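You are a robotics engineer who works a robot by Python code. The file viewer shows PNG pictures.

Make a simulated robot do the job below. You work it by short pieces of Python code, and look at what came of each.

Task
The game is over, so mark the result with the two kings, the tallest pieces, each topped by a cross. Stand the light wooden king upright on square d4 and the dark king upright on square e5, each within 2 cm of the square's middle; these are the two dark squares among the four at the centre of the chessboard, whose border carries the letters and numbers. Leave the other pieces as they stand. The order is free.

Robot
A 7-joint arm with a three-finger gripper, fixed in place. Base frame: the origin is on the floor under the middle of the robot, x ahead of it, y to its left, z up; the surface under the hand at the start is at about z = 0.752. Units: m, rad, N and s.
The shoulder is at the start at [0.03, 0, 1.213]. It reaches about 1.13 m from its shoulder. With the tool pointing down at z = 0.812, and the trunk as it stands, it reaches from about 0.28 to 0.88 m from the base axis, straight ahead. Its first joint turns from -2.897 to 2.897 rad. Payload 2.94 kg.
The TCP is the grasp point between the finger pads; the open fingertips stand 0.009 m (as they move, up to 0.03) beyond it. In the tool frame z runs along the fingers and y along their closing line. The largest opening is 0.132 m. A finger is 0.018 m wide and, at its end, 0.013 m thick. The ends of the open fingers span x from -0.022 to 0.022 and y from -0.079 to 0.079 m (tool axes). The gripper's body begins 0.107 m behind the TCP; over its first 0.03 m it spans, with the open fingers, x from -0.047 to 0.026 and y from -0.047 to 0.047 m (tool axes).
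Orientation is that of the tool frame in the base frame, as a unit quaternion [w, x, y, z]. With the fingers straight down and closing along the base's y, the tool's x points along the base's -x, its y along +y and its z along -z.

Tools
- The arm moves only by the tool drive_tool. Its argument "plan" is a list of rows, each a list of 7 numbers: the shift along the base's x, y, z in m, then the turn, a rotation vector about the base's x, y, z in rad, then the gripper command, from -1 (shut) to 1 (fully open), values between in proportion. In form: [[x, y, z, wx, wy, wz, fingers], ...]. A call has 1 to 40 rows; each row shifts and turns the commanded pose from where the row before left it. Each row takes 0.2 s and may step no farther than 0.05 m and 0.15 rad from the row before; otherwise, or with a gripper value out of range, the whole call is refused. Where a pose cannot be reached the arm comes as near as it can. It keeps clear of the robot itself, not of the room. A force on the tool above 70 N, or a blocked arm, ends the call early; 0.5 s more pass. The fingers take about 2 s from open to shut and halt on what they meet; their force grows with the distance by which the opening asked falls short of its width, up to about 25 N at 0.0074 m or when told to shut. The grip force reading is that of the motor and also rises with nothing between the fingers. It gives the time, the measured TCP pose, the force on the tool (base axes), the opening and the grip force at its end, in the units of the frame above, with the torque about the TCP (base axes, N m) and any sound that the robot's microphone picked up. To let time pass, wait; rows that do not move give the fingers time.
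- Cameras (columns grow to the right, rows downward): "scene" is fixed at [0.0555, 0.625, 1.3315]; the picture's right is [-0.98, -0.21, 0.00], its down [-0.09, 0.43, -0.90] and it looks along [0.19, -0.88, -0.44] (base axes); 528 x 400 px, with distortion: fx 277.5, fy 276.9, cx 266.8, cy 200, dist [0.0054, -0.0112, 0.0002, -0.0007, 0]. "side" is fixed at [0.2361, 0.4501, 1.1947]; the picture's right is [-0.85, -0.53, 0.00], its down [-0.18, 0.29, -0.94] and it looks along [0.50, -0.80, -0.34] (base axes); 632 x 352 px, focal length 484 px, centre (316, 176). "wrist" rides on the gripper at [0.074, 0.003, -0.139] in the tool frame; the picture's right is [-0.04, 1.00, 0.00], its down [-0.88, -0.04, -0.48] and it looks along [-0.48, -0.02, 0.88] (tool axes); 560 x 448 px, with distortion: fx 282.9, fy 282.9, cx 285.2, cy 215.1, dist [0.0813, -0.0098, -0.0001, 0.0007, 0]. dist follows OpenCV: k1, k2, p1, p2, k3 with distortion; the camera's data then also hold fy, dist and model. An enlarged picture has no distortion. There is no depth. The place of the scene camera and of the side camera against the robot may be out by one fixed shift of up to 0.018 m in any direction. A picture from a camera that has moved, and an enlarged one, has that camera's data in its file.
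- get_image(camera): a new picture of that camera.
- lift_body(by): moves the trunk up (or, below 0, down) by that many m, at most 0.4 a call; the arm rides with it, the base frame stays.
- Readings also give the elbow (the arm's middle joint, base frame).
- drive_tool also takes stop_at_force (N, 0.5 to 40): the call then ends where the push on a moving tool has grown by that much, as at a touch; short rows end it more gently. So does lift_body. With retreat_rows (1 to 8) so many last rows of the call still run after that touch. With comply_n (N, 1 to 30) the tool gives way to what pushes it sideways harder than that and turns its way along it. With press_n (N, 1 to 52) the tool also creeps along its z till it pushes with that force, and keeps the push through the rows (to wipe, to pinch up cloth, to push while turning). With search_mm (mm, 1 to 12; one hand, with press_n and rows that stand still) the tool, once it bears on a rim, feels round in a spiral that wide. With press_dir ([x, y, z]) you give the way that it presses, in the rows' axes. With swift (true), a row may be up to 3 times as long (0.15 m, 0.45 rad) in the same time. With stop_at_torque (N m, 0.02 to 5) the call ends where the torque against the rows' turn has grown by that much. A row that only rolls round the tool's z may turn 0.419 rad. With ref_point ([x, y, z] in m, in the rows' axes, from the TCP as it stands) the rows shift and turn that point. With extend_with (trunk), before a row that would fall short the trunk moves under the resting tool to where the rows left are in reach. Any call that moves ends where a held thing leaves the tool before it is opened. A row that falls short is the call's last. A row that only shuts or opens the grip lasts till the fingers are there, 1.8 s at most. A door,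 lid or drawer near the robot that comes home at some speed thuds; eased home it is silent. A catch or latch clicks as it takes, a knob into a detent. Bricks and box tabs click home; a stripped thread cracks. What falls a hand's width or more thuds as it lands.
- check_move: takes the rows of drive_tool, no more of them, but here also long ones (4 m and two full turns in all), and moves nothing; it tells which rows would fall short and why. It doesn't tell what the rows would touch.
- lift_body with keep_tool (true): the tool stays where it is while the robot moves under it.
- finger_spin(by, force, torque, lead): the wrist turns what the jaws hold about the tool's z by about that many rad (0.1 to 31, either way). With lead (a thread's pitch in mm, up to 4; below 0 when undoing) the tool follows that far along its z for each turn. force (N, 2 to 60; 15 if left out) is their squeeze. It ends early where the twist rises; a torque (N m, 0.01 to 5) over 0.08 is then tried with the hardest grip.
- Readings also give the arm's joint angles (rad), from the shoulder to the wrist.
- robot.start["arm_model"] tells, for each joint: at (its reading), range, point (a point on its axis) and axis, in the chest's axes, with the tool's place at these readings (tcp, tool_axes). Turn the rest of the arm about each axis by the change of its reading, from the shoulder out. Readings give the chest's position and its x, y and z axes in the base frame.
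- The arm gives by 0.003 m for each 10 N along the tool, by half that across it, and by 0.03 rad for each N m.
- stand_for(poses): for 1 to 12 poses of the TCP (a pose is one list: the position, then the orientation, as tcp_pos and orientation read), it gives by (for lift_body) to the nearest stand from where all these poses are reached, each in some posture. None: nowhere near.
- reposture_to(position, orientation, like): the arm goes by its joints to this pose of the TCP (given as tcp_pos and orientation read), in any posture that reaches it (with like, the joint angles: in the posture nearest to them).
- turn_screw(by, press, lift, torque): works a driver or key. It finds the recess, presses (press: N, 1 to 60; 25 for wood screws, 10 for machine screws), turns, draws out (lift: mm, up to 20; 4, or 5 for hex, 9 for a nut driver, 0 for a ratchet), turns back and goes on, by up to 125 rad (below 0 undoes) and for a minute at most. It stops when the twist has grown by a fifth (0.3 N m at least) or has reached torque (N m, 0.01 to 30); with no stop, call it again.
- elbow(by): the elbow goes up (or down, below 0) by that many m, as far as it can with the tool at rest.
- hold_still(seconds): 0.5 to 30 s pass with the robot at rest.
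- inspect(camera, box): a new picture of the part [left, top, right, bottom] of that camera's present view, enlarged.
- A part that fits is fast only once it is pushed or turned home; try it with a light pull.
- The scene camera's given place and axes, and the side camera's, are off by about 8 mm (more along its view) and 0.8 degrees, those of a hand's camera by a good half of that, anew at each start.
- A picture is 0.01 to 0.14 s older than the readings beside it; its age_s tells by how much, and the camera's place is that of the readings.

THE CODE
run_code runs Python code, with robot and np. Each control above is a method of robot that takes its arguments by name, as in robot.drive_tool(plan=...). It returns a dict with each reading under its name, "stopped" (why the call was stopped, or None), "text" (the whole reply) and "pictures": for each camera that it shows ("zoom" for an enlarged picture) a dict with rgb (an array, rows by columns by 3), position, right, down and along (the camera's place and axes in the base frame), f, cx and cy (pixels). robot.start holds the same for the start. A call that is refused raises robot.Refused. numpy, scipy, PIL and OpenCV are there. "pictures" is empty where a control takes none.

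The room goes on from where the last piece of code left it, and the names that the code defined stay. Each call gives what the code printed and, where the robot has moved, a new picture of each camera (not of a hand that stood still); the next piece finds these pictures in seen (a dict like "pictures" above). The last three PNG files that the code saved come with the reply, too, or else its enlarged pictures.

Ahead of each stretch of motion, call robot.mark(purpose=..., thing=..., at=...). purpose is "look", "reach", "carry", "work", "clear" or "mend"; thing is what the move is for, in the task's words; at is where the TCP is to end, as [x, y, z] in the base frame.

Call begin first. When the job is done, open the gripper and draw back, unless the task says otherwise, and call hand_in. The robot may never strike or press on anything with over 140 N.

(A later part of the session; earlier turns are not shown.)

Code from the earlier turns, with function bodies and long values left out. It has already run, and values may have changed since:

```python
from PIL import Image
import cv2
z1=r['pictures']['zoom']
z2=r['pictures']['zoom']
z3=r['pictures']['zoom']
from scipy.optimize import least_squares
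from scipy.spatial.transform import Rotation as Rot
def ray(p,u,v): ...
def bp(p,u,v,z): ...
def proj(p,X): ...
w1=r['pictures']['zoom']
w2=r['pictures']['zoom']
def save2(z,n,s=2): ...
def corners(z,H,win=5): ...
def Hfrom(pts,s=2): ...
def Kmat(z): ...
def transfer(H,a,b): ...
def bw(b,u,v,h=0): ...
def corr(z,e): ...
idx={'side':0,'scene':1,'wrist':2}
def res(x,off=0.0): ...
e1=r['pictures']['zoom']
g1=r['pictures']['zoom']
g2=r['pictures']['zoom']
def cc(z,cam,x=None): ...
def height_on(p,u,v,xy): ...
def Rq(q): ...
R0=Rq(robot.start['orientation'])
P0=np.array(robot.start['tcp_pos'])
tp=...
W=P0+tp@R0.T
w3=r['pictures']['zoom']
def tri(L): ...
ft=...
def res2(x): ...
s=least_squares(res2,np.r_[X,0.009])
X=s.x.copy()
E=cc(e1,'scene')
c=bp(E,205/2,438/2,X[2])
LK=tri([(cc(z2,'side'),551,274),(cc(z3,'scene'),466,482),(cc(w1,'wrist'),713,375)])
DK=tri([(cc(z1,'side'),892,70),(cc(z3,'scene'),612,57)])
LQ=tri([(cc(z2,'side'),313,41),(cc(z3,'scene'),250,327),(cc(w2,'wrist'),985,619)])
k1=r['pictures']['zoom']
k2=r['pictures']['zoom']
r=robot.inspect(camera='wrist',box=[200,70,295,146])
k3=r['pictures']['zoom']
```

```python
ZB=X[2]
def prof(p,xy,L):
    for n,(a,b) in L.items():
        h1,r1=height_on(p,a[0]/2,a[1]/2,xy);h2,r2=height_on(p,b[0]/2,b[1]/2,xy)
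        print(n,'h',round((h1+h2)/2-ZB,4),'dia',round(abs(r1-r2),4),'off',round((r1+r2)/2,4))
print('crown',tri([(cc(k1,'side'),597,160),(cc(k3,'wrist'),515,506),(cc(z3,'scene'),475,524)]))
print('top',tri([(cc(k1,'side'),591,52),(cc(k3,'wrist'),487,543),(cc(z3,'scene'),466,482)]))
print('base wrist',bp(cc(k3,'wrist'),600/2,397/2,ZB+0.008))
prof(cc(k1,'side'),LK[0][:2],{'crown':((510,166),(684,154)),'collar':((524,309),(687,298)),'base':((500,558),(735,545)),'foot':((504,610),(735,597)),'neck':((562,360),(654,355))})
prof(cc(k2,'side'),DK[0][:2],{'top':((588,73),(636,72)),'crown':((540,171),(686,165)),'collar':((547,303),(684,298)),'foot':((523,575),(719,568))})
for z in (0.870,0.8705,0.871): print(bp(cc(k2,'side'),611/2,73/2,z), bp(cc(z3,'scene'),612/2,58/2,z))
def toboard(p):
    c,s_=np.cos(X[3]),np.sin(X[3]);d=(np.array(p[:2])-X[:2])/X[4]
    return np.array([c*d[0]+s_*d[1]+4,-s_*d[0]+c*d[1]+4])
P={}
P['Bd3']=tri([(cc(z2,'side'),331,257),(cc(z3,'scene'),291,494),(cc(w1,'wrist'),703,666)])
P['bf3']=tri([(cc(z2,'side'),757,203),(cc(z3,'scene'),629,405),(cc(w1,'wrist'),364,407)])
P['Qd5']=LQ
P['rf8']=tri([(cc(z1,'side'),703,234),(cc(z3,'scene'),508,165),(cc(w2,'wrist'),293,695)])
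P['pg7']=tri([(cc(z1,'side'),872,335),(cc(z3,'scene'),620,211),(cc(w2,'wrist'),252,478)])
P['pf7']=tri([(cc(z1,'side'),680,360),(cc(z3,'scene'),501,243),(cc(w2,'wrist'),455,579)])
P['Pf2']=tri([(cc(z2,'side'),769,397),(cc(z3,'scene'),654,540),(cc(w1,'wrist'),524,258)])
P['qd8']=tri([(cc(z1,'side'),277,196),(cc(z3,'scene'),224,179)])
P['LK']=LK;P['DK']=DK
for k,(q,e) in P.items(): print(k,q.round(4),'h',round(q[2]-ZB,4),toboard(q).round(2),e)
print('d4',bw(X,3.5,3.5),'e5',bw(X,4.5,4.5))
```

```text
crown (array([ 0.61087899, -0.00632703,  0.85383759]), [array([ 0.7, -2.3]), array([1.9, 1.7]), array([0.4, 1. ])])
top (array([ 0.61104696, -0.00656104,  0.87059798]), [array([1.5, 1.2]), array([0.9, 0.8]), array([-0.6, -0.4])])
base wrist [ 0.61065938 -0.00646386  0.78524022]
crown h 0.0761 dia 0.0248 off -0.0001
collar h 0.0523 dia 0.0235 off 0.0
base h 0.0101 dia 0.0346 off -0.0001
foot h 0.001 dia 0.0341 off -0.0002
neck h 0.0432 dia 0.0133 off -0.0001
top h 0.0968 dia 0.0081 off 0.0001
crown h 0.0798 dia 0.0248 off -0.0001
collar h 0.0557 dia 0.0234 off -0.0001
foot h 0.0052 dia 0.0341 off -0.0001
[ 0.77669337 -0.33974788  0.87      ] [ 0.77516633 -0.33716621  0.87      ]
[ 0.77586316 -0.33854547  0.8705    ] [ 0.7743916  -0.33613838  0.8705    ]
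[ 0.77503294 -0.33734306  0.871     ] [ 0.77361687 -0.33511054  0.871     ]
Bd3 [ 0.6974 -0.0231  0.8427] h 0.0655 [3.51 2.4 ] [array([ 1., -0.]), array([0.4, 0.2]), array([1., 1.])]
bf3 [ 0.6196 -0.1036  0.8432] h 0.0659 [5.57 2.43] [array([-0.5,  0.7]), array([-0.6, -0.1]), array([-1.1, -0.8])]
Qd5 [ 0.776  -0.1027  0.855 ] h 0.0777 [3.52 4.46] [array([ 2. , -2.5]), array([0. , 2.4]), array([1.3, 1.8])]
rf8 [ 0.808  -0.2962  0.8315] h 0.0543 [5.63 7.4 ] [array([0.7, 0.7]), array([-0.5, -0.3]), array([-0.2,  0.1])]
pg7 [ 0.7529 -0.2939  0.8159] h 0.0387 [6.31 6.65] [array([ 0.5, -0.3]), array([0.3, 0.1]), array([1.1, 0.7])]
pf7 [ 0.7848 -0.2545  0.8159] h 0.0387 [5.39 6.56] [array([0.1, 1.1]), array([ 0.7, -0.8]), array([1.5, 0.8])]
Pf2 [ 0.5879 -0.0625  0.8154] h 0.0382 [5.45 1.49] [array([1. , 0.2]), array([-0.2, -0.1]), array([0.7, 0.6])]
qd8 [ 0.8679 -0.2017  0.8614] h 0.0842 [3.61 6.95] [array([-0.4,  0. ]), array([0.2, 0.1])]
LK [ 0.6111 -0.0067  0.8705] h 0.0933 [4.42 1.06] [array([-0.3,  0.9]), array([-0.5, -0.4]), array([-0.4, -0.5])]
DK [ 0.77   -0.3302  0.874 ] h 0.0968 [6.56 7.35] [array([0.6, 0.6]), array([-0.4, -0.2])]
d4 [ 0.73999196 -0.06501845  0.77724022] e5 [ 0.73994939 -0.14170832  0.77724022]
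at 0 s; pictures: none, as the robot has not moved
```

```python
Rdown=np.array([[-1,0,0],[0,1,0],[0,0,-1.]])
def Ryaw(a): return Rot.from_euler('z',a,degrees=True).as_matrix()@Rdown
def gcmd(o): return 2*o/0.132-1
LKxy=np.array([0.6109,-0.0064]);DKxy=np.array([0.7755,-0.338])
D4=bw(X,3.5,3.5)[:2];E5=bw(X,4.5,4.5)[:2]
way=[(np.r_[LKxy,0.92],-45),(np.r_[LKxy,0.853],-45),(np.r_[LKxy,0.95],-45),(np.r_[D4,0.95],-45),(np.r_[D4,0.853],-45),(np.r_[D4,0.93],-45),(np.r_[DKxy,0.93],45),(np.r_[DKxy,0.853],45),(np.r_[DKxy,0.94],45),(np.r_[E5,0.94],45),(np.r_[E5,0.853],45),(np.r_[E5,1.0],45)]
rows=[];p=P0;a=0
for q,b in way:
    rows.append(list(q-p)+[0,0,np.radians(b-a),0]);p=q;a=b
print(robot.check_move(plan=[[float(v) for v in r_] for r_ in rows])['text'])
# thumb pad layout
G=cc(g1,'side');xy=(P0+R0@np.array([0.009,-0.066,0]))[:2]
for u,v in((746,555),(744,486),(743,469),(742,412),(741,396),(739,340)): print(P0[2]-height_on(G,u/2,v/2,xy)[0])
```

```text
every row is in reach
0.008049426145227079
-0.017037671106975516
-0.02312332735631717
-0.04321223533830465
-0.048781526438570255
-0.06799449144060277
at 0 s; pictures: scene, wrist, side
```

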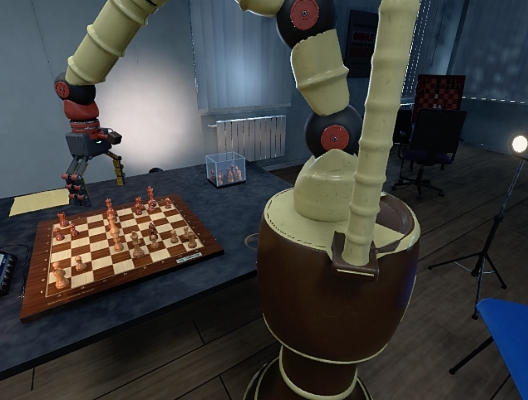

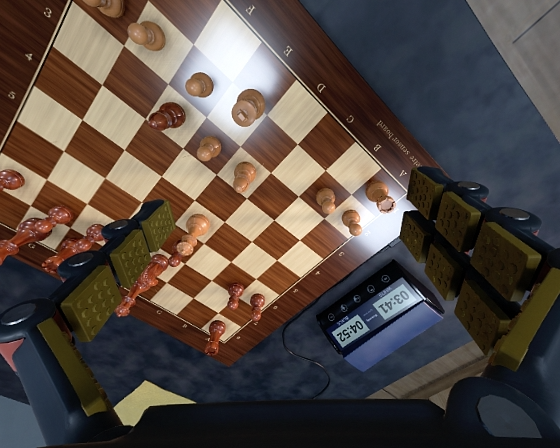

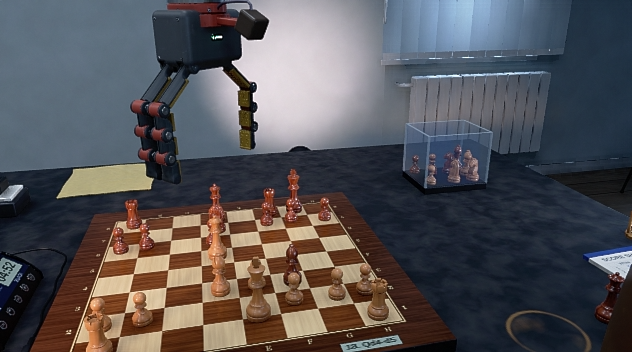

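```python
cur={'p':P0.copy(),'R':R0.copy()}
def upd(r):
    cur['p']=np.array(r['tcp_pos']);cur['R']=Rq(r['orientation']);print(r['text'])
def ease(t): return t*t*(3-2*t)
def mkrows(Ps,Rs,gs):
    rows=[];p=cur['p'];R=cur['R']
    for q,Q,g in zip(Ps,Rs,gs):
        rows.append([float(v) for v in np.r_[q-p,Rot.from_matrix(Q@R.T).as_rotvec(),g]]);p=q;R=Q
    return rows
def line(p1,yaw,g,n):
    w=Rot.from_matrix(Ryaw(yaw)@cur['R'].T).as_rotvec()
    S=[ease((i+1)/n) for i in range(n)]
    return mkrows([cur['p']+s_*(np.array(p1)-cur['p']) for s_ in S],[Rot.from_rotvec(s_*w).as_matrix()@cur['R'] for s_ in S],[g]*n)
robot.mark(purpose='reach',thing='light wooden king',at=[float(LKxy[0]),float(LKxy[1]),0.854])
r=robot.drive_tool(plan=line(np.r_[LKxy,0.915],-45,gcmd(0.048),9));upd(r)
a1=robot.inspect(camera='side',box=[150,190,390,324])['pictures']['zoom'];save2(a1,'a1.png')
a2=robot.inspect(camera='wrist',box=[180,110,400,286])['pictures']['zoom'];save2(a2,'a2.png')
a3=robot.inspect(camera='wrist',box=[100,150,472,448])['pictures']['zoom'];save2(a3,'a3.png')
```

```text
t: 2.4
tcp_pos: [0.6114, -0.0077, 0.9153]
orientation: [0.003, 0.381, 0.925, 0.001]
ft_force: [0.3, 0.3, 0.0]
torque: [0.02, 0.01, 0.0]
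opening: 0.0475
grasp_force: 0.0
joint angles: [0.014, 0.394, 0.639, 1.485, 0.0, 0.613, 0.766]
elbow: [0.3274, -0.0052, 1.5011]
joints allow a turn about the tool's z of: [2.094, -3.665]
trunk travel left (down, up): [-0.277, 0.263]
chest position: [0.0057, 0.0024, 1.2122]
chest axes: [[1.0, 0.0, -0.0051], [0.0, 1.0, -0.0008], [0.0051, 0.0008, 1.0]]
at 2 s; pictures: scene, wrist, side, a1.png, a2.png, a3.png
```

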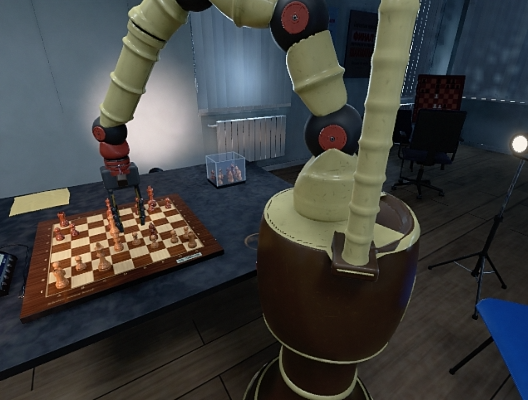

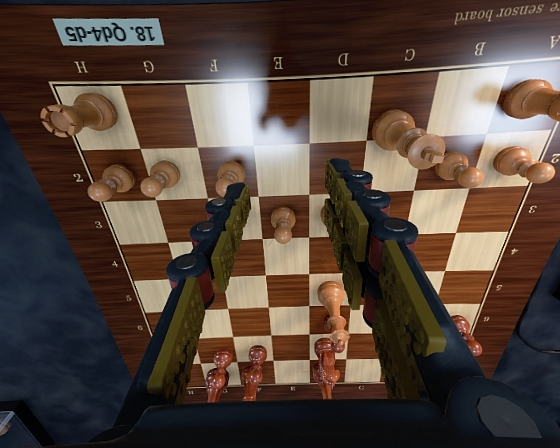

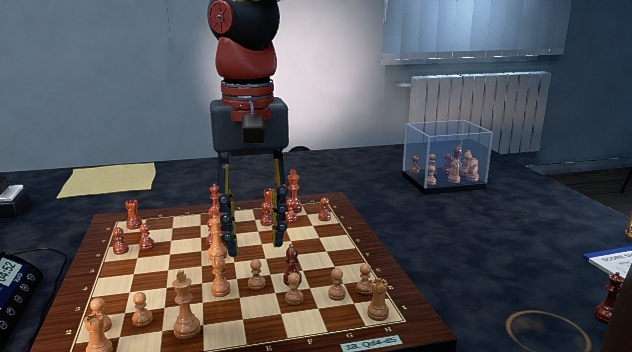

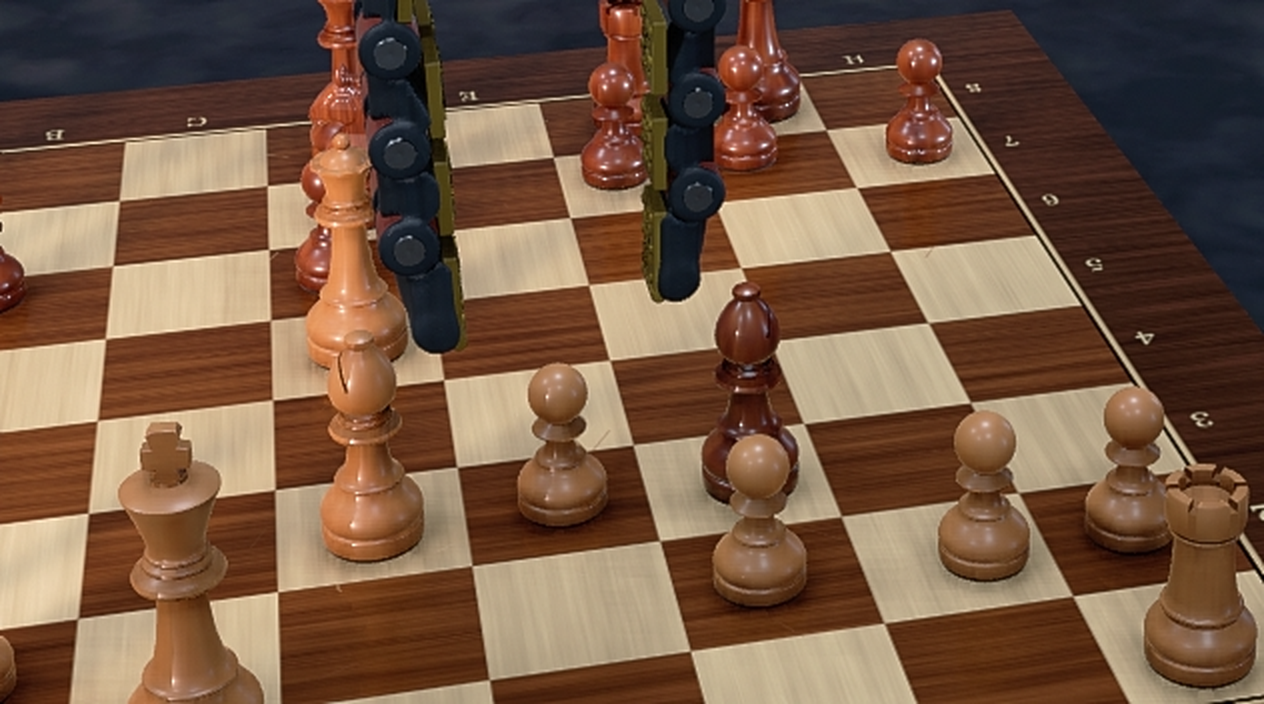

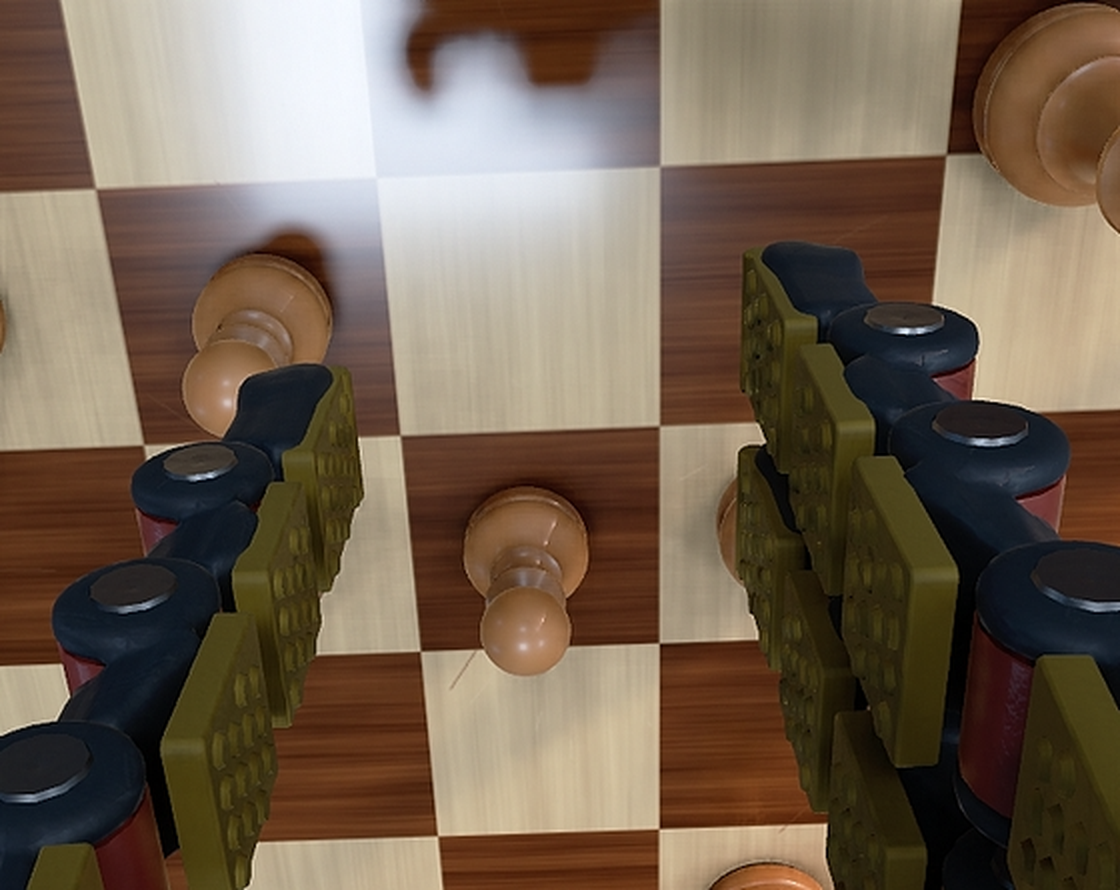

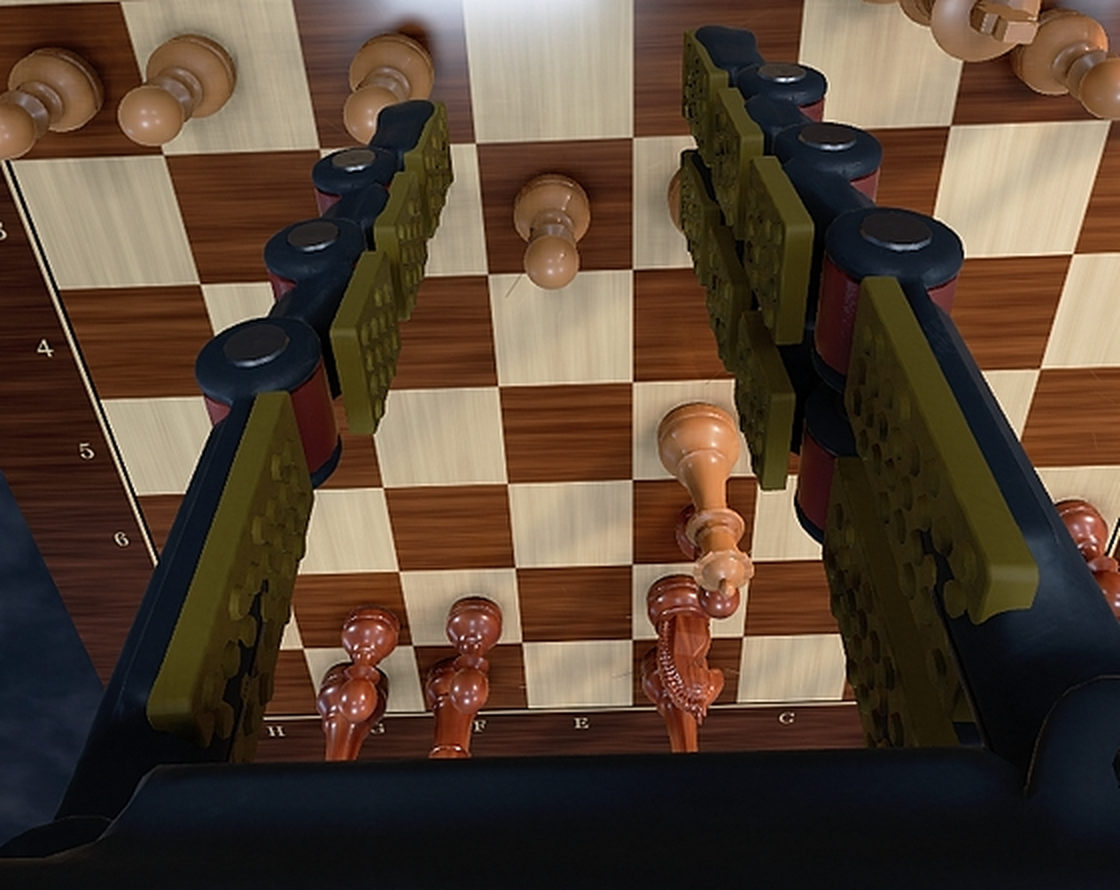

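```python
P1=cur['p'].copy();R1=cur['R'].copy()
b1=robot.inspect(camera='side',box=[110,262,260,348])['pictures']['zoom'];save2(b1,'b1.png')
b2=robot.inspect(camera='wrist',box=[345,80,495,200])['pictures']['zoom'];save2(b2,'b2.png')
b3=robot.inspect(camera='scene',box=[55,218,143,284])['pictures']['zoom'];save2(b3,'b3.png')
b4=robot.inspect(camera='wrist',box=[60,50,500,402])['pictures']['zoom']
```

```text
at 2 s; pictures: b1.png, b2.png, b3.png
```

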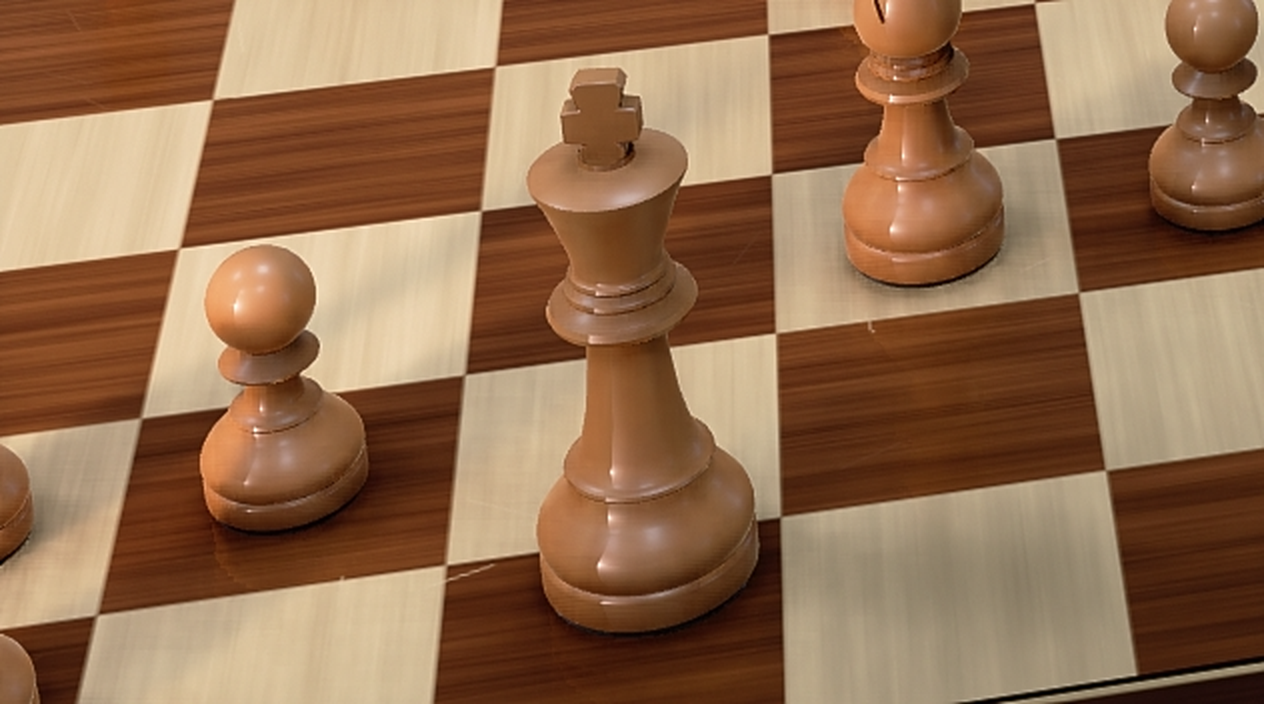

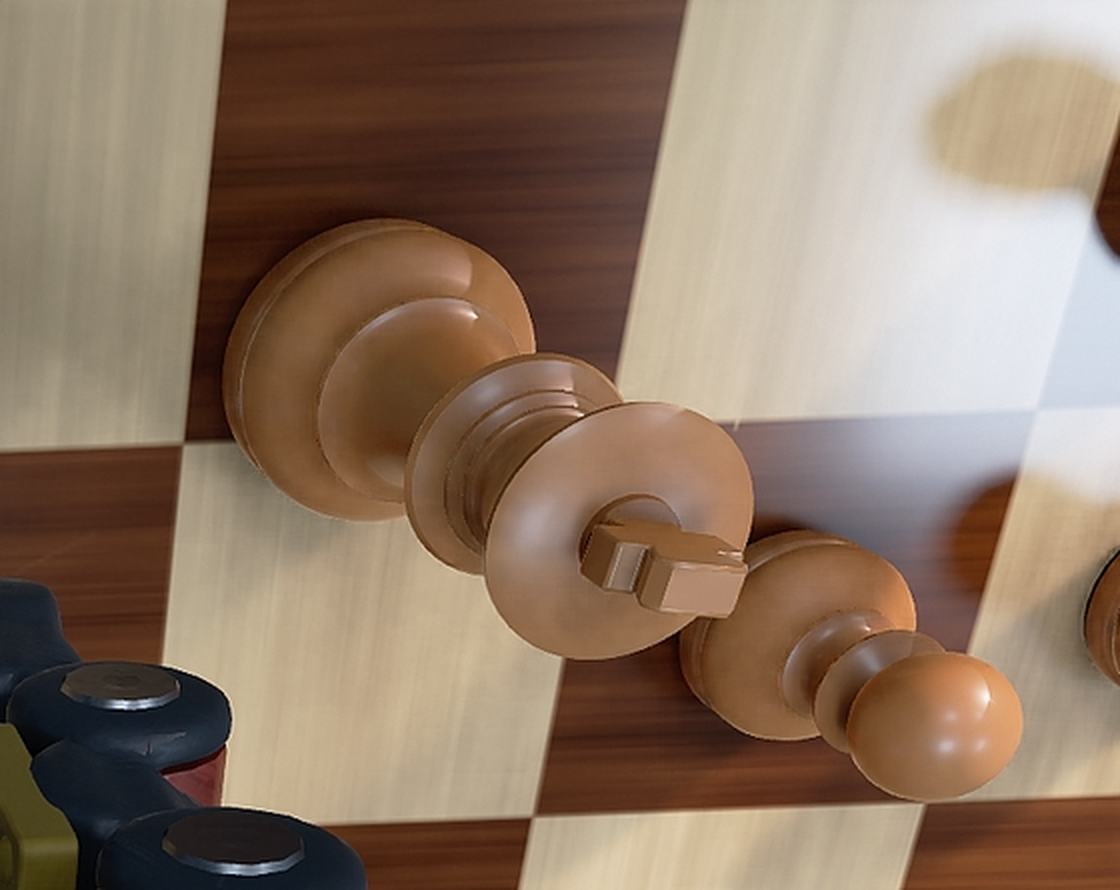

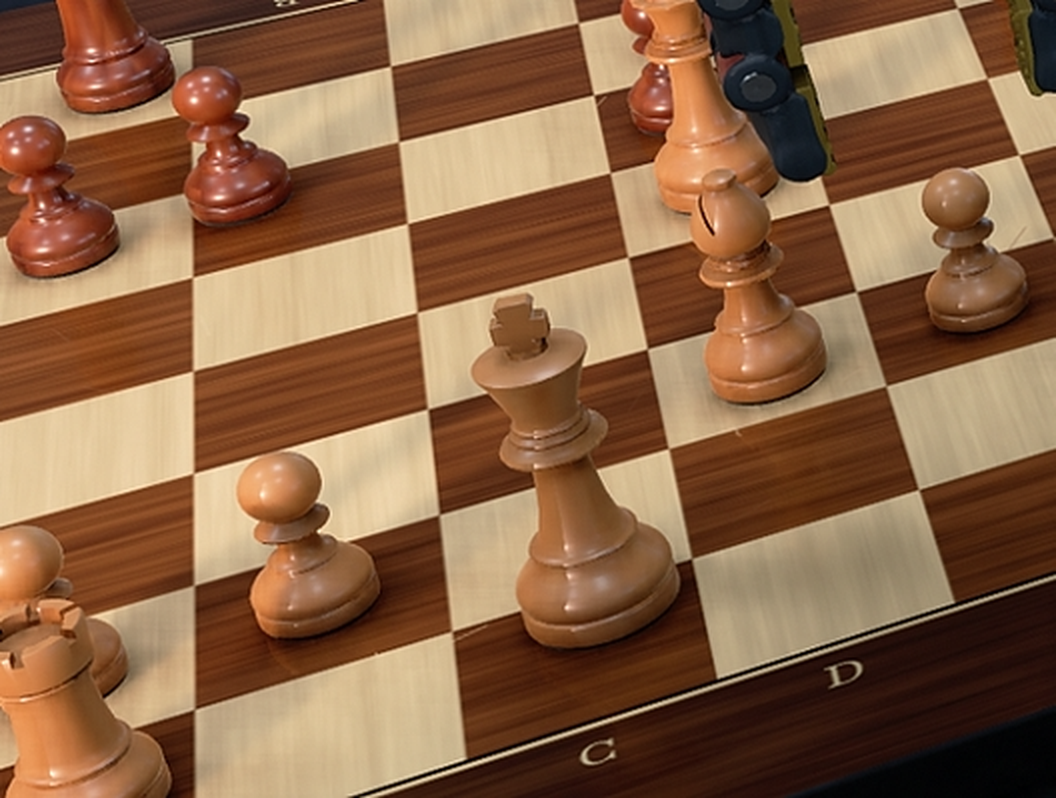

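```python
C0=np.c_[w1['right'],w1['down'],w1['along']]
def cc(z,cam,x=None):
    x=X if x is None else x
    e=x[5+6*idx[cam]:11+6*idx[cam]].copy()
    if cam!='wrist': e[:3]+=x[23:26]
    else:
        M=np.c_[z['right'],z['down'],z['along']]@C0.T; e=np.r_[M@e[:3],M@e[3:]]
    return corr(z,e)
def Hpred(p):
    K=np.array([[1,1],[7,1],[7,7],[1,7],[4,4]],float)
    return cv2.findHomography(K,proj(p,bw(X,K[:,0],K[:,1]))-0.5)[0]
def pnp(z):
    p=cc(z,'wrist');o,_=corners(z,Hpred(p),4)
    K=np.array(list(o.keys()));V=np.array(list(o.values()))+0.5
    W=bw(X,K[:,0],K[:,1]);print(len(o),'mean px err',(proj(p,W)-V).mean(0))
    s=least_squares(lambda e:np.r_[((proj(corr(p,e),W)-V)/0.2).ravel(),e[:3]/0.003,e[3:]/0.005],np.zeros(6));print('pnp',s.x.round(4),s.cost)
    return s.x
ew=pnp(b4)
cw=lambda z:corr(cc(z,'wrist'),ew)
print('top',tri([(cc(b1,'side'),598,75),(cw(b2),704,592),(cc(b3,'scene'),513,300)]))
print('crown',tri([(cc(b1,'side'),607,169),(cw(b2),619,531),(cc(b3,'scene'),528,359)]))
print('crown raw wrist',bp(cc(b2,'wrist'),619/2,531/2,ZB+0.0763))
print('Pb2',tri([(cc(b1,'side'),260,298),(cw(b2),935,726),(cc(b3,'scene'),278,487)]))
for zt in(0.026,0.028,0.030):
    W=P1+np.array([[0.022,0.02375,zt],[0.009,-0.02375,zt],[-0.009,-0.02375,zt]])@R1.T
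    print(zt,(proj(cc(a1,'side'),W)*2).round().tolist(),(proj(cc(a2,'wrist'),W)*2).round().tolist())
b5=robot.inspect(camera='wrist',box=[175,330,275,410])['pictures']['zoom']
b6=robot.inspect(camera='side',box=[245,163,345,221])['pictures']['zoom']
def overlay(p,xy,name,dz=0):
    im=cv2.resize(p['rgb'],None,fx=2,fy=2,interpolation=cv2.INTER_CUBIC).copy()
    t=np.linspace(0,2*np.pi,60)
    for h,rr in((0.001,0.017),(0.0101,0.0173),(0.0523,0.01175),(0.0763,0.0124),(0.0933,0.002)):
        q=proj(p,np.c_[xy[0]+rr*np.cos(t),xy[1]+rr*np.sin(t),0*t+ZB+h+dz])*2-0.5
        for u,v in q: cv2.circle(im,(int(round(u)),int(round(v))),1,(0,255,0),-1)
    Image.fromarray(im).save(name)
overlay(cw(b5),DKxy,'b5.png');overlay(cc(b6,'side'),DKxy,'b6.png')
```

```text
16 mean px err [0.04254067 0.46350902]
pnp [ 0.0014  0.0007  0.0011 -0.0014  0.0037 -0.0014] 5.307921991800855
top (array([0.67119779, 0.07166347, 0.87075618]), [array([-0.6,  0.5]), array([-2.3, -0.7]), array([-0.7, -0.5])])
crown (array([0.67112777, 0.07203536, 0.85380789]), [array([-0.5,  1.4]), array([2.4, 1. ]), array([ 1.1, -0.6])])
crown raw wrist [0.67002263 0.0716354  0.85354022]
Pb2 (array([0.74018484, 0.08853663, 0.81530792]), [array([-0.3,  0.9]), array([1.5, 0.8]), array([ 0.7, -0.2])])
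0.026 [[469.0, 340.0], [653.0, 294.0], [642.0, 262.0]] [[747.0, 266.0], [351.0, 386.0], [365.0, 517.0]]
0.028 [[470.0, 347.0], [653.0, 301.0], [643.0, 269.0]] [[745.0, 260.0], [352.0, 380.0], [367.0, 510.0]]
0.03 [[470.0, 354.0], [654.0, 308.0], [643.0, 276.0]] [[743.0, 255.0], [354.0, 373.0], [369.0, 503.0]]
at 2 s; pictures: b5.png, b6.png
```

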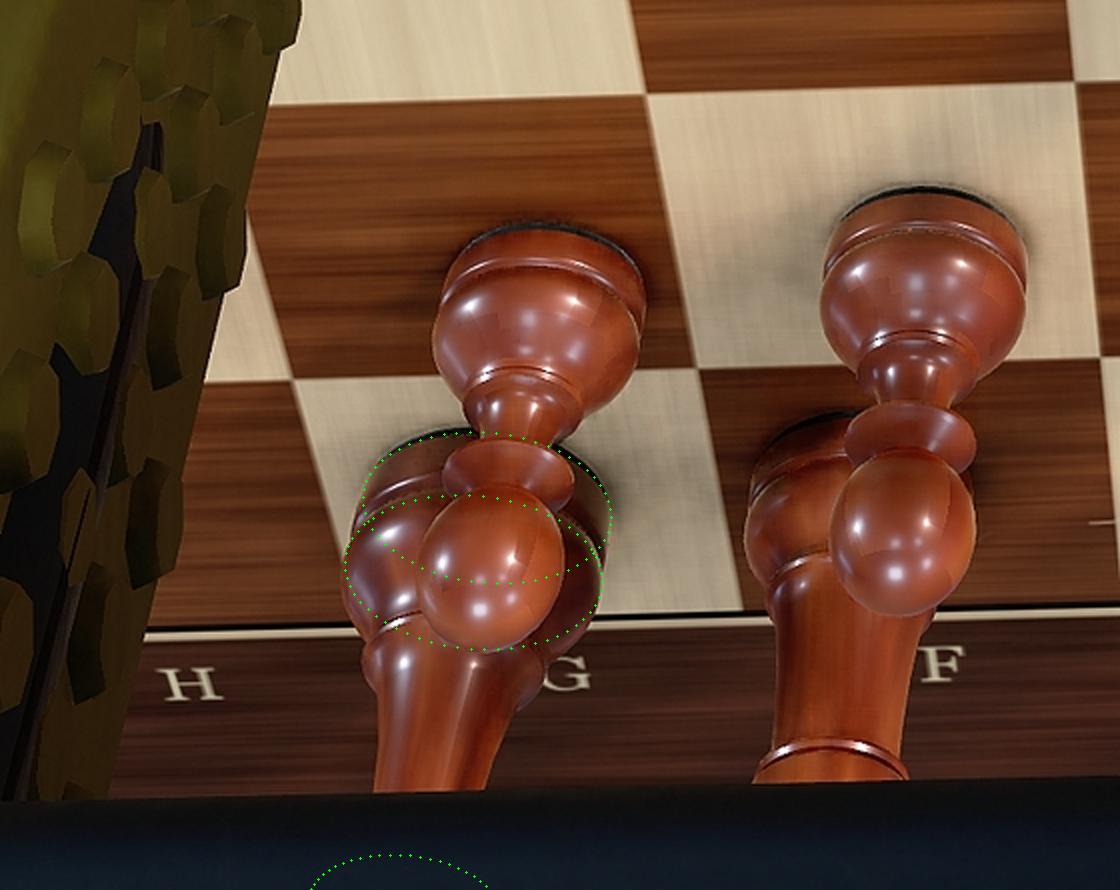

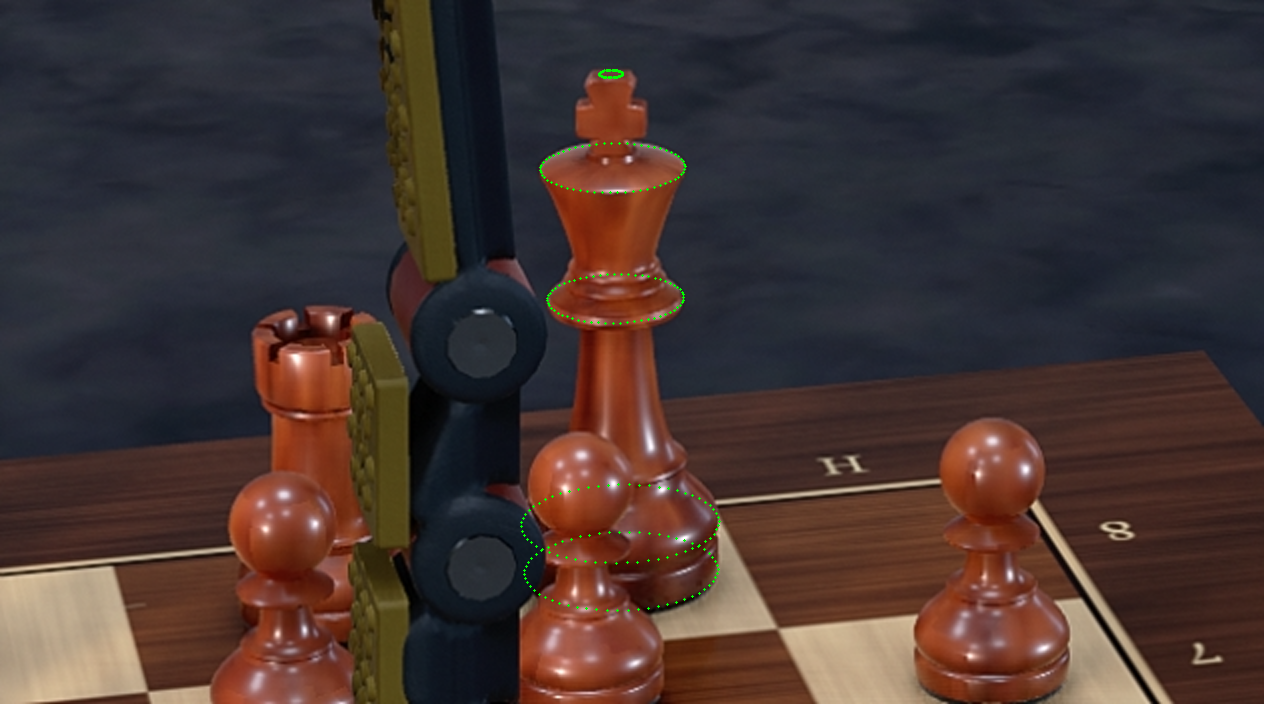

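```python
LKxy=np.array([0.6708,0.0718])
robot.mark(purpose='reach',thing='light wooden king',at=[float(LKxy[0]),float(LKxy[1]),0.854])
r=robot.drive_tool(plan=line(np.r_[LKxy,0.913],-45,gcmd(0.048),6));upd(r)
a1=robot.inspect(camera='side',box=[60,205,320,350])['pictures']['zoom'];overlay(cc(a1,'side'),LKxy,'a1.png')
a2=robot.inspect(camera='wrist',box=[180,110,400,286])['pictures']['zoom'];overlay(cc(a2,'wrist'),LKxy,'a2.png')
```

```text
t: 4.9
tcp_pos: [0.6688, 0.0715, 0.9137]
orientation: [-0.003, 0.385, 0.923, -0.002]
ft_force: [-0.2, -0.4, 0.4]
torque: [0.01, -0.03, 0.01]
opening: 0.0475
grasp_force: 0.0
joint angles: [-0.11, 0.541, 0.564, 1.314, 0.0, 0.724, 0.901]
elbow: [0.3621, 0.0358, 1.4669]
joints allow a turn about the tool's z of: [2.094, -3.84]
trunk travel left (down, up): [-0.277, 0.263]
chest position: [0.0068, 0.0019, 1.2121]
chest axes: [[1.0, 0.0, -0.0057], [0.0, 1.0, -0.0015], [0.0057, 0.0015, 1.0]]
at 5 s; pictures: scene, wrist, side, a1.png, a2.png
```

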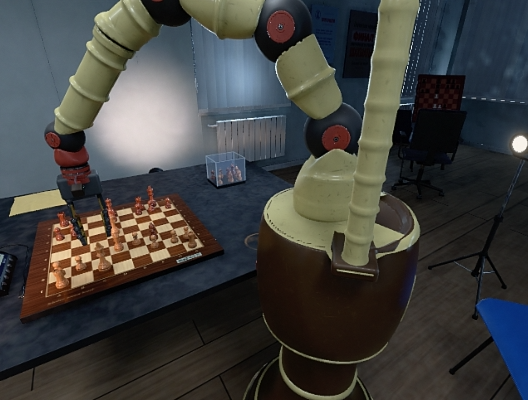

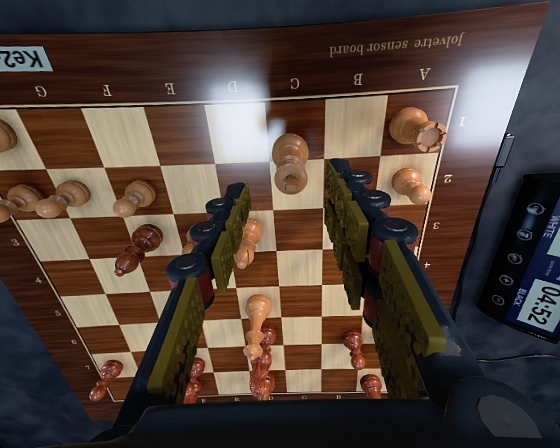

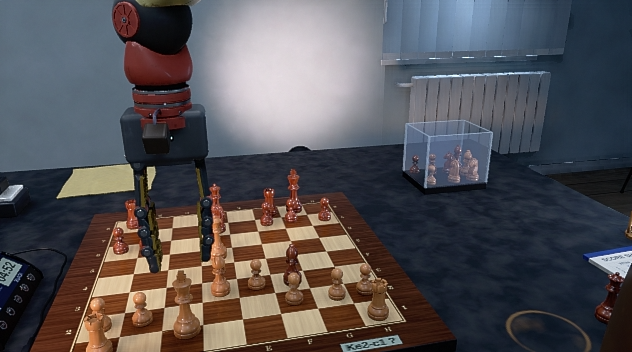

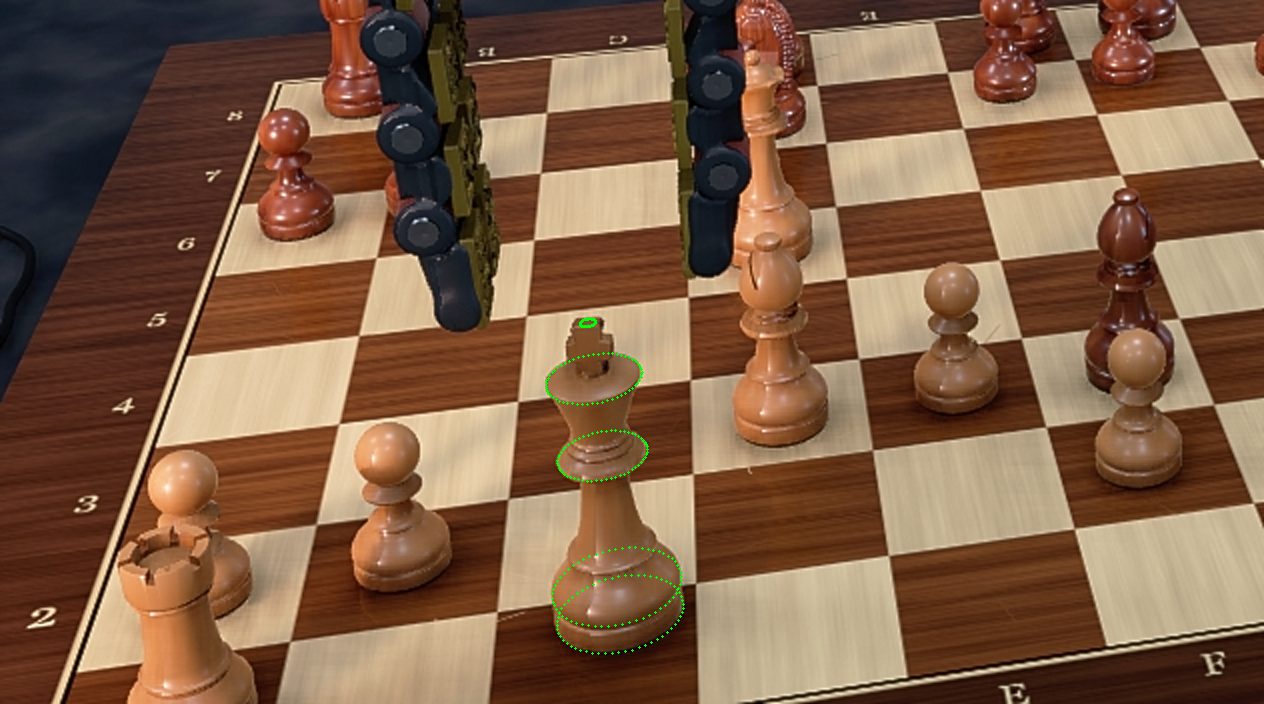

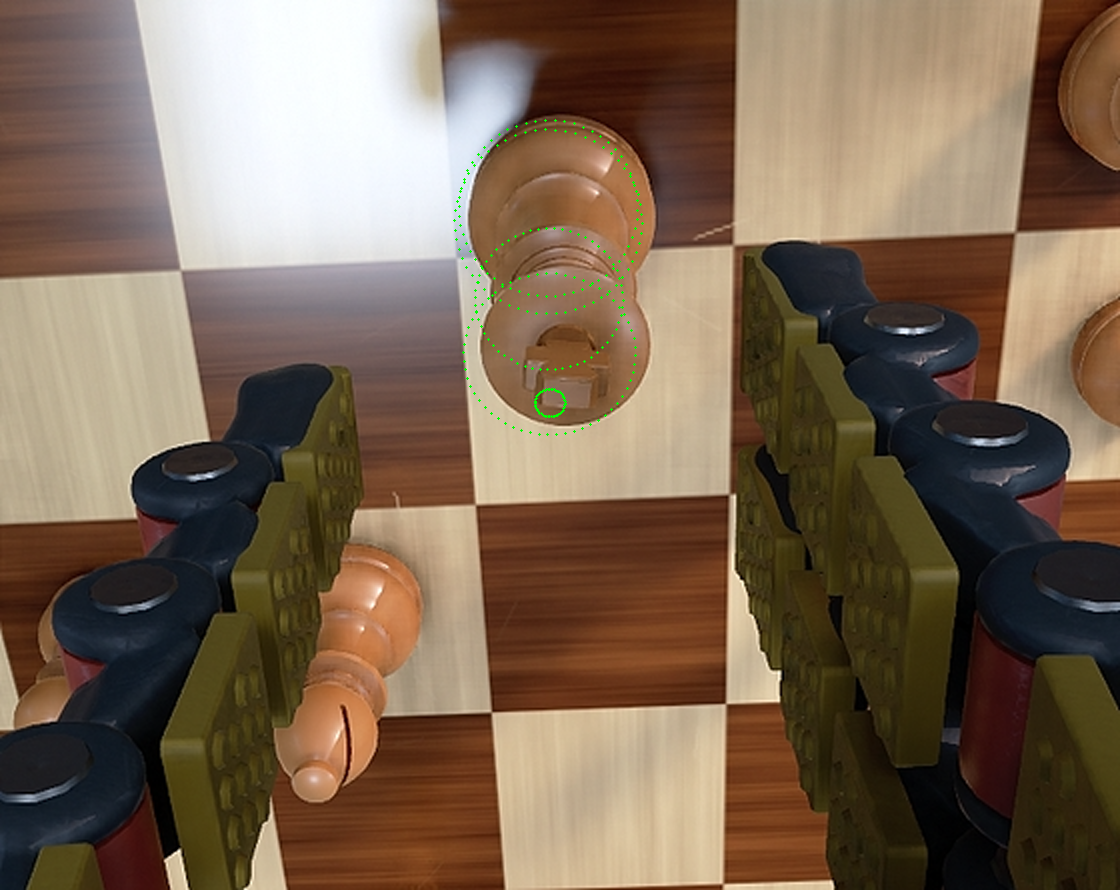

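```python
q=bp(cc(a2,'wrist'),565/2,347/2,ZB+0.0763);print('crown via wrist',q,'tool',cur['R'].T@(q-cur['p']))
q=bp(cc(a2,'wrist'),562/2,214/2,ZB+0.0101);print('base via wrist',q)
b4=robot.inspect(camera='wrist',box=[60,50,500,402])['pictures']['zoom'];ew=pnp(b4)
W=cur['p']+np.array([[0.022,0.02375,0.0295],[0.009,-0.02375,0.0295]])@cur['R'].T
print((proj(cc(a1,'side'),W)*2).round().tolist())
```

```text
crown via wrist [0.67142593 0.07435009 0.85354022] tool [-6.27481438e-05  4.23224633e-03  6.01356966e-02]
base via wrist [0.67127091 0.07494606 0.78734022]
13 mean px err [-2.19792446  2.0620306 ]
pnp [-0.0007 -0.0024  0.0019 -0.      0.0011  0.0008] 3.276003653321735
[[490.0, 333.0], [683.0, 285.0]]
at 5 s; pictures: 034_zoom.png
```

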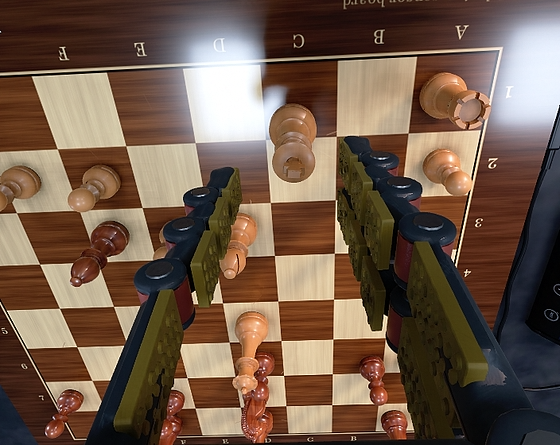

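```python
tgt=np.array([0.6712,0.0736,0.853])
robot.mark(purpose='reach',thing='light wooden king',at=tgt.tolist())
r=robot.drive_tool(plan=line(tgt,-45,gcmd(0.048),6));upd(r)
a1=robot.inspect(camera='side',box=[95,245,275,346])['pictures']['zoom'];overlay(cc(a1,'side'),LKxy,'a1.png')
a2=robot.inspect(camera='wrist',box=[200,140,380,284])['pictures']['zoom'];overlay(cc(a2,'wrist'),cur['p'][:2],'a2.png')
W=cur['p']+np.array([[0.022,0.02375,0.0295],[0.009,-0.02375,0.0295]])@cur['R'].T
print((proj(cc(a1,'side'),W)*2).round().tolist(),(proj(cc(a2,'wrist'),W)*2).round().tolist())
```

```text
t: 6.4
tcp_pos: [0.6716, 0.0726, 0.8537]
orientation: [0.0, 0.381, 0.924, -0.001]
ft_force: [-0.8, 1.2, 0.0]
torque: [-0.01, -0.01, 0.01]
opening: 0.0475
grasp_force: 0.1
joint angles: [-0.112, 0.635, 0.59, 1.269, 0.0, 0.644, 0.894]
elbow: [0.3832, 0.0384, 1.4298]
joints allow a turn about the tool's z of: [2.094, -3.84]
trunk travel left (down, up): [-0.277, 0.263]
chest position: [0.0071, 0.002, 1.2121]
chest axes: [[1.0, 0.0, -0.0059], [0.0, 1.0, -0.0016], [0.0059, 0.0016, 1.0]]
[[484.0, 488.0], [752.0, 410.0]] [[779.0, 137.0], [303.0, 281.0]]
at 6 s; pictures: scene, wrist, side, a1.png, a2.png
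```

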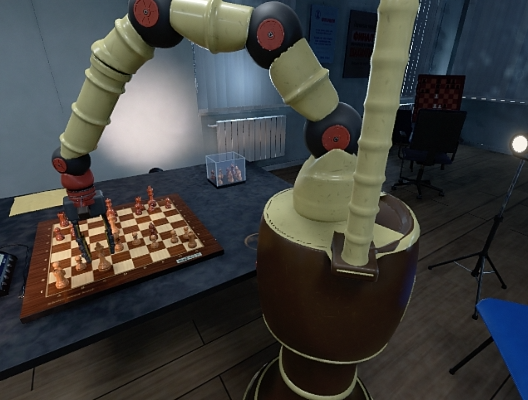

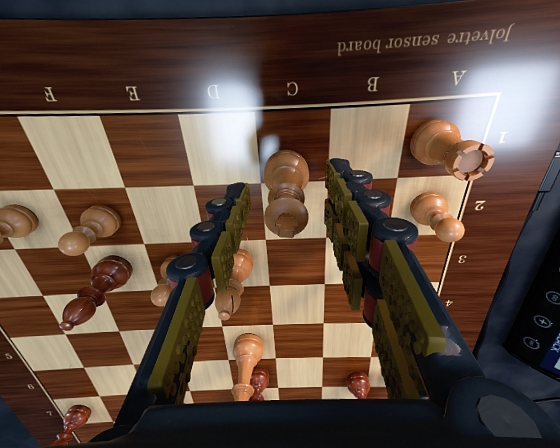

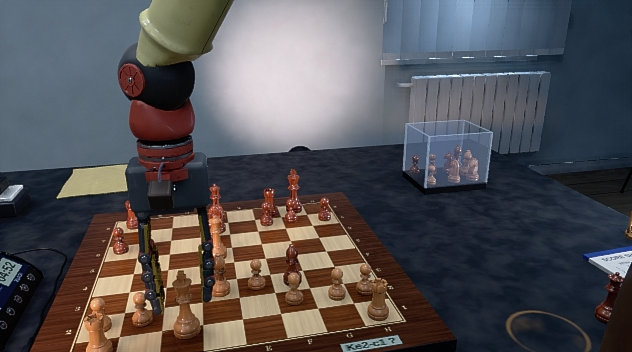

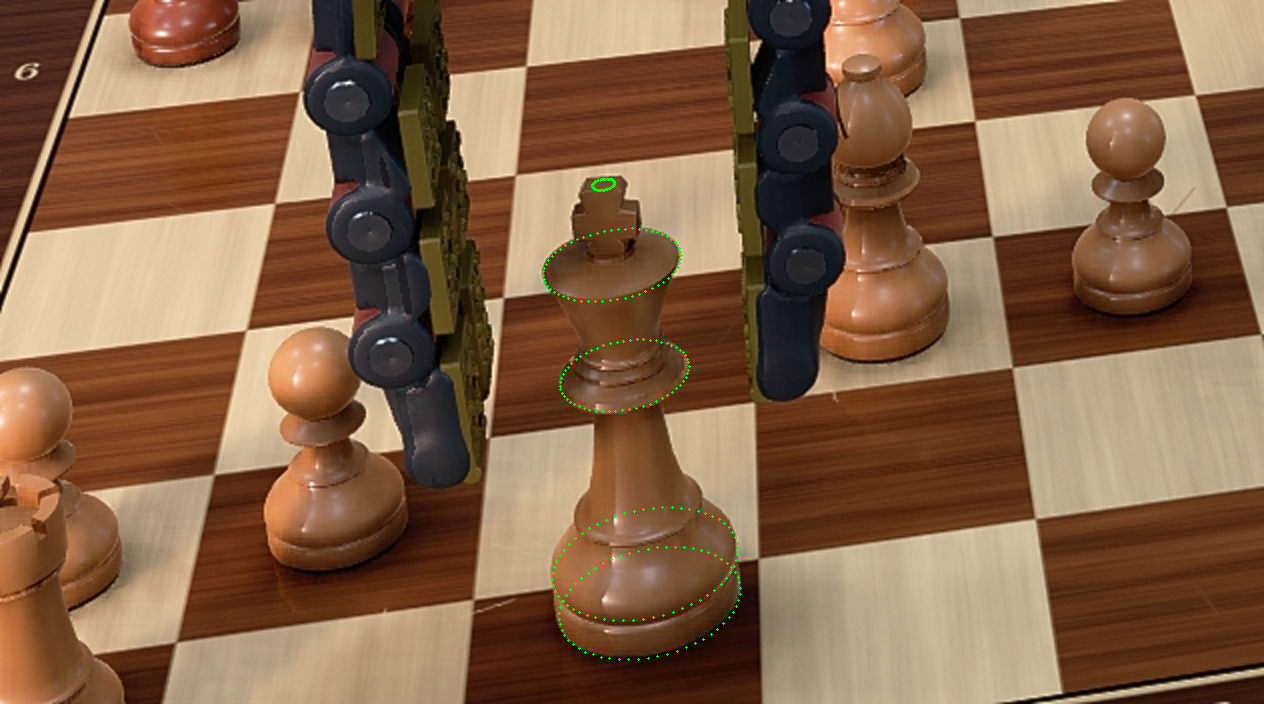

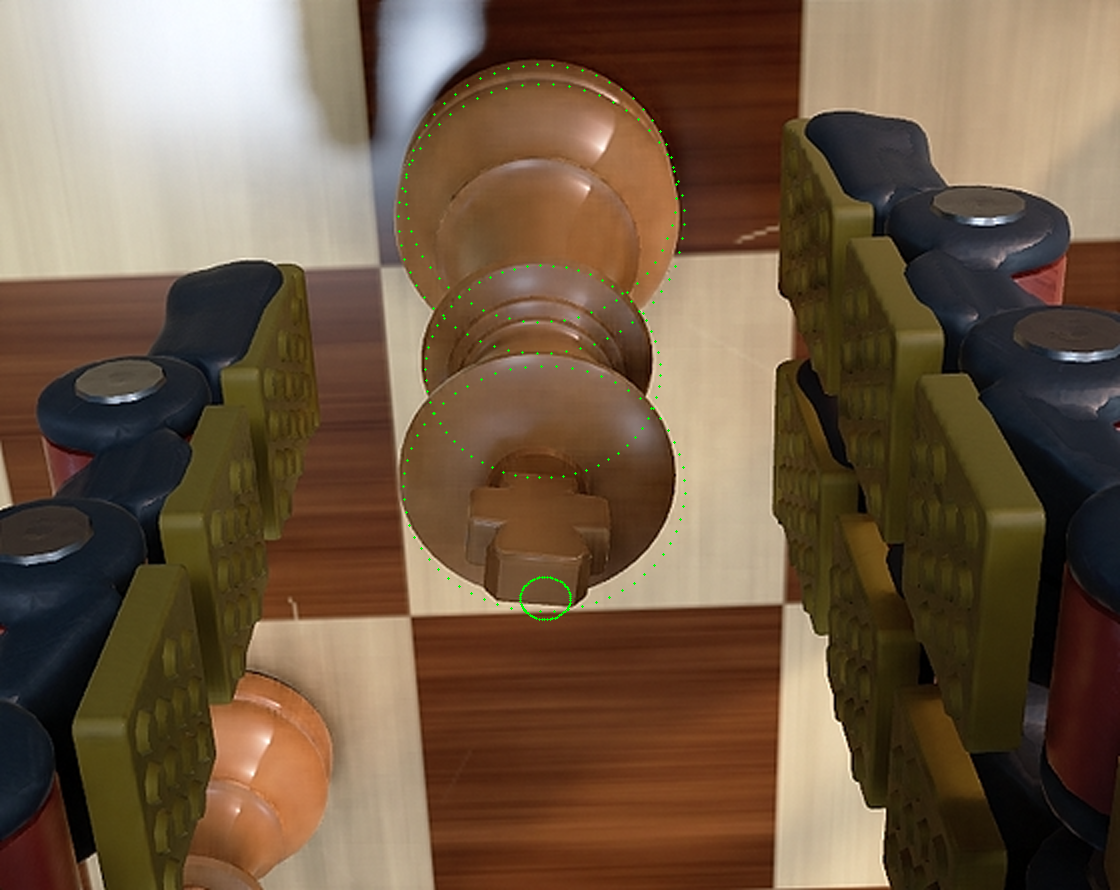

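```python
GH=gcmd(0.020)
r=robot.drive_tool(plan=[[0,0,0,0,0,0,GH]]);upd(r)
a1=robot.inspect(camera='side',box=[95,245,275,346])['pictures']['zoom'];overlay(cc(a1,'side'),LKxy,'a1.png')
a2=robot.inspect(camera='wrist',box=[200,140,380,284])['pictures']['zoom'];overlay(cc(a2,'wrist'),cur['p'][:2],'a2.png')
```

```text
t: 7.4
tcp_pos: [0.6716, 0.0727, 0.8537]
orientation: [0.001, 0.381, 0.924, -0.001]
ft_force: [0.2, -0.8, -0.2]
mean force: [-0.01, -0.04, -0.33]
torque: [-0.03, -0.02, -0.03]
opening: 0.0233
grasp_force: 7.2
joint angles: [-0.113, 0.634, 0.592, 1.271, 0.0, 0.641, 0.895]
elbow: [0.3844, 0.0419, 1.43]
joints allow a turn about the tool's z of: [2.094, -3.84]
trunk travel left (down, up): [-0.277, 0.263]
chest position: [0.0071, 0.002, 1.2121]
chest axes: [[1.0, 0.0, -0.0059], [0.0, 1.0, -0.0015], [0.0059, 0.0015, 1.0]]
at 7 s; pictures: scene, wrist, side, a1.png, a2.png
```

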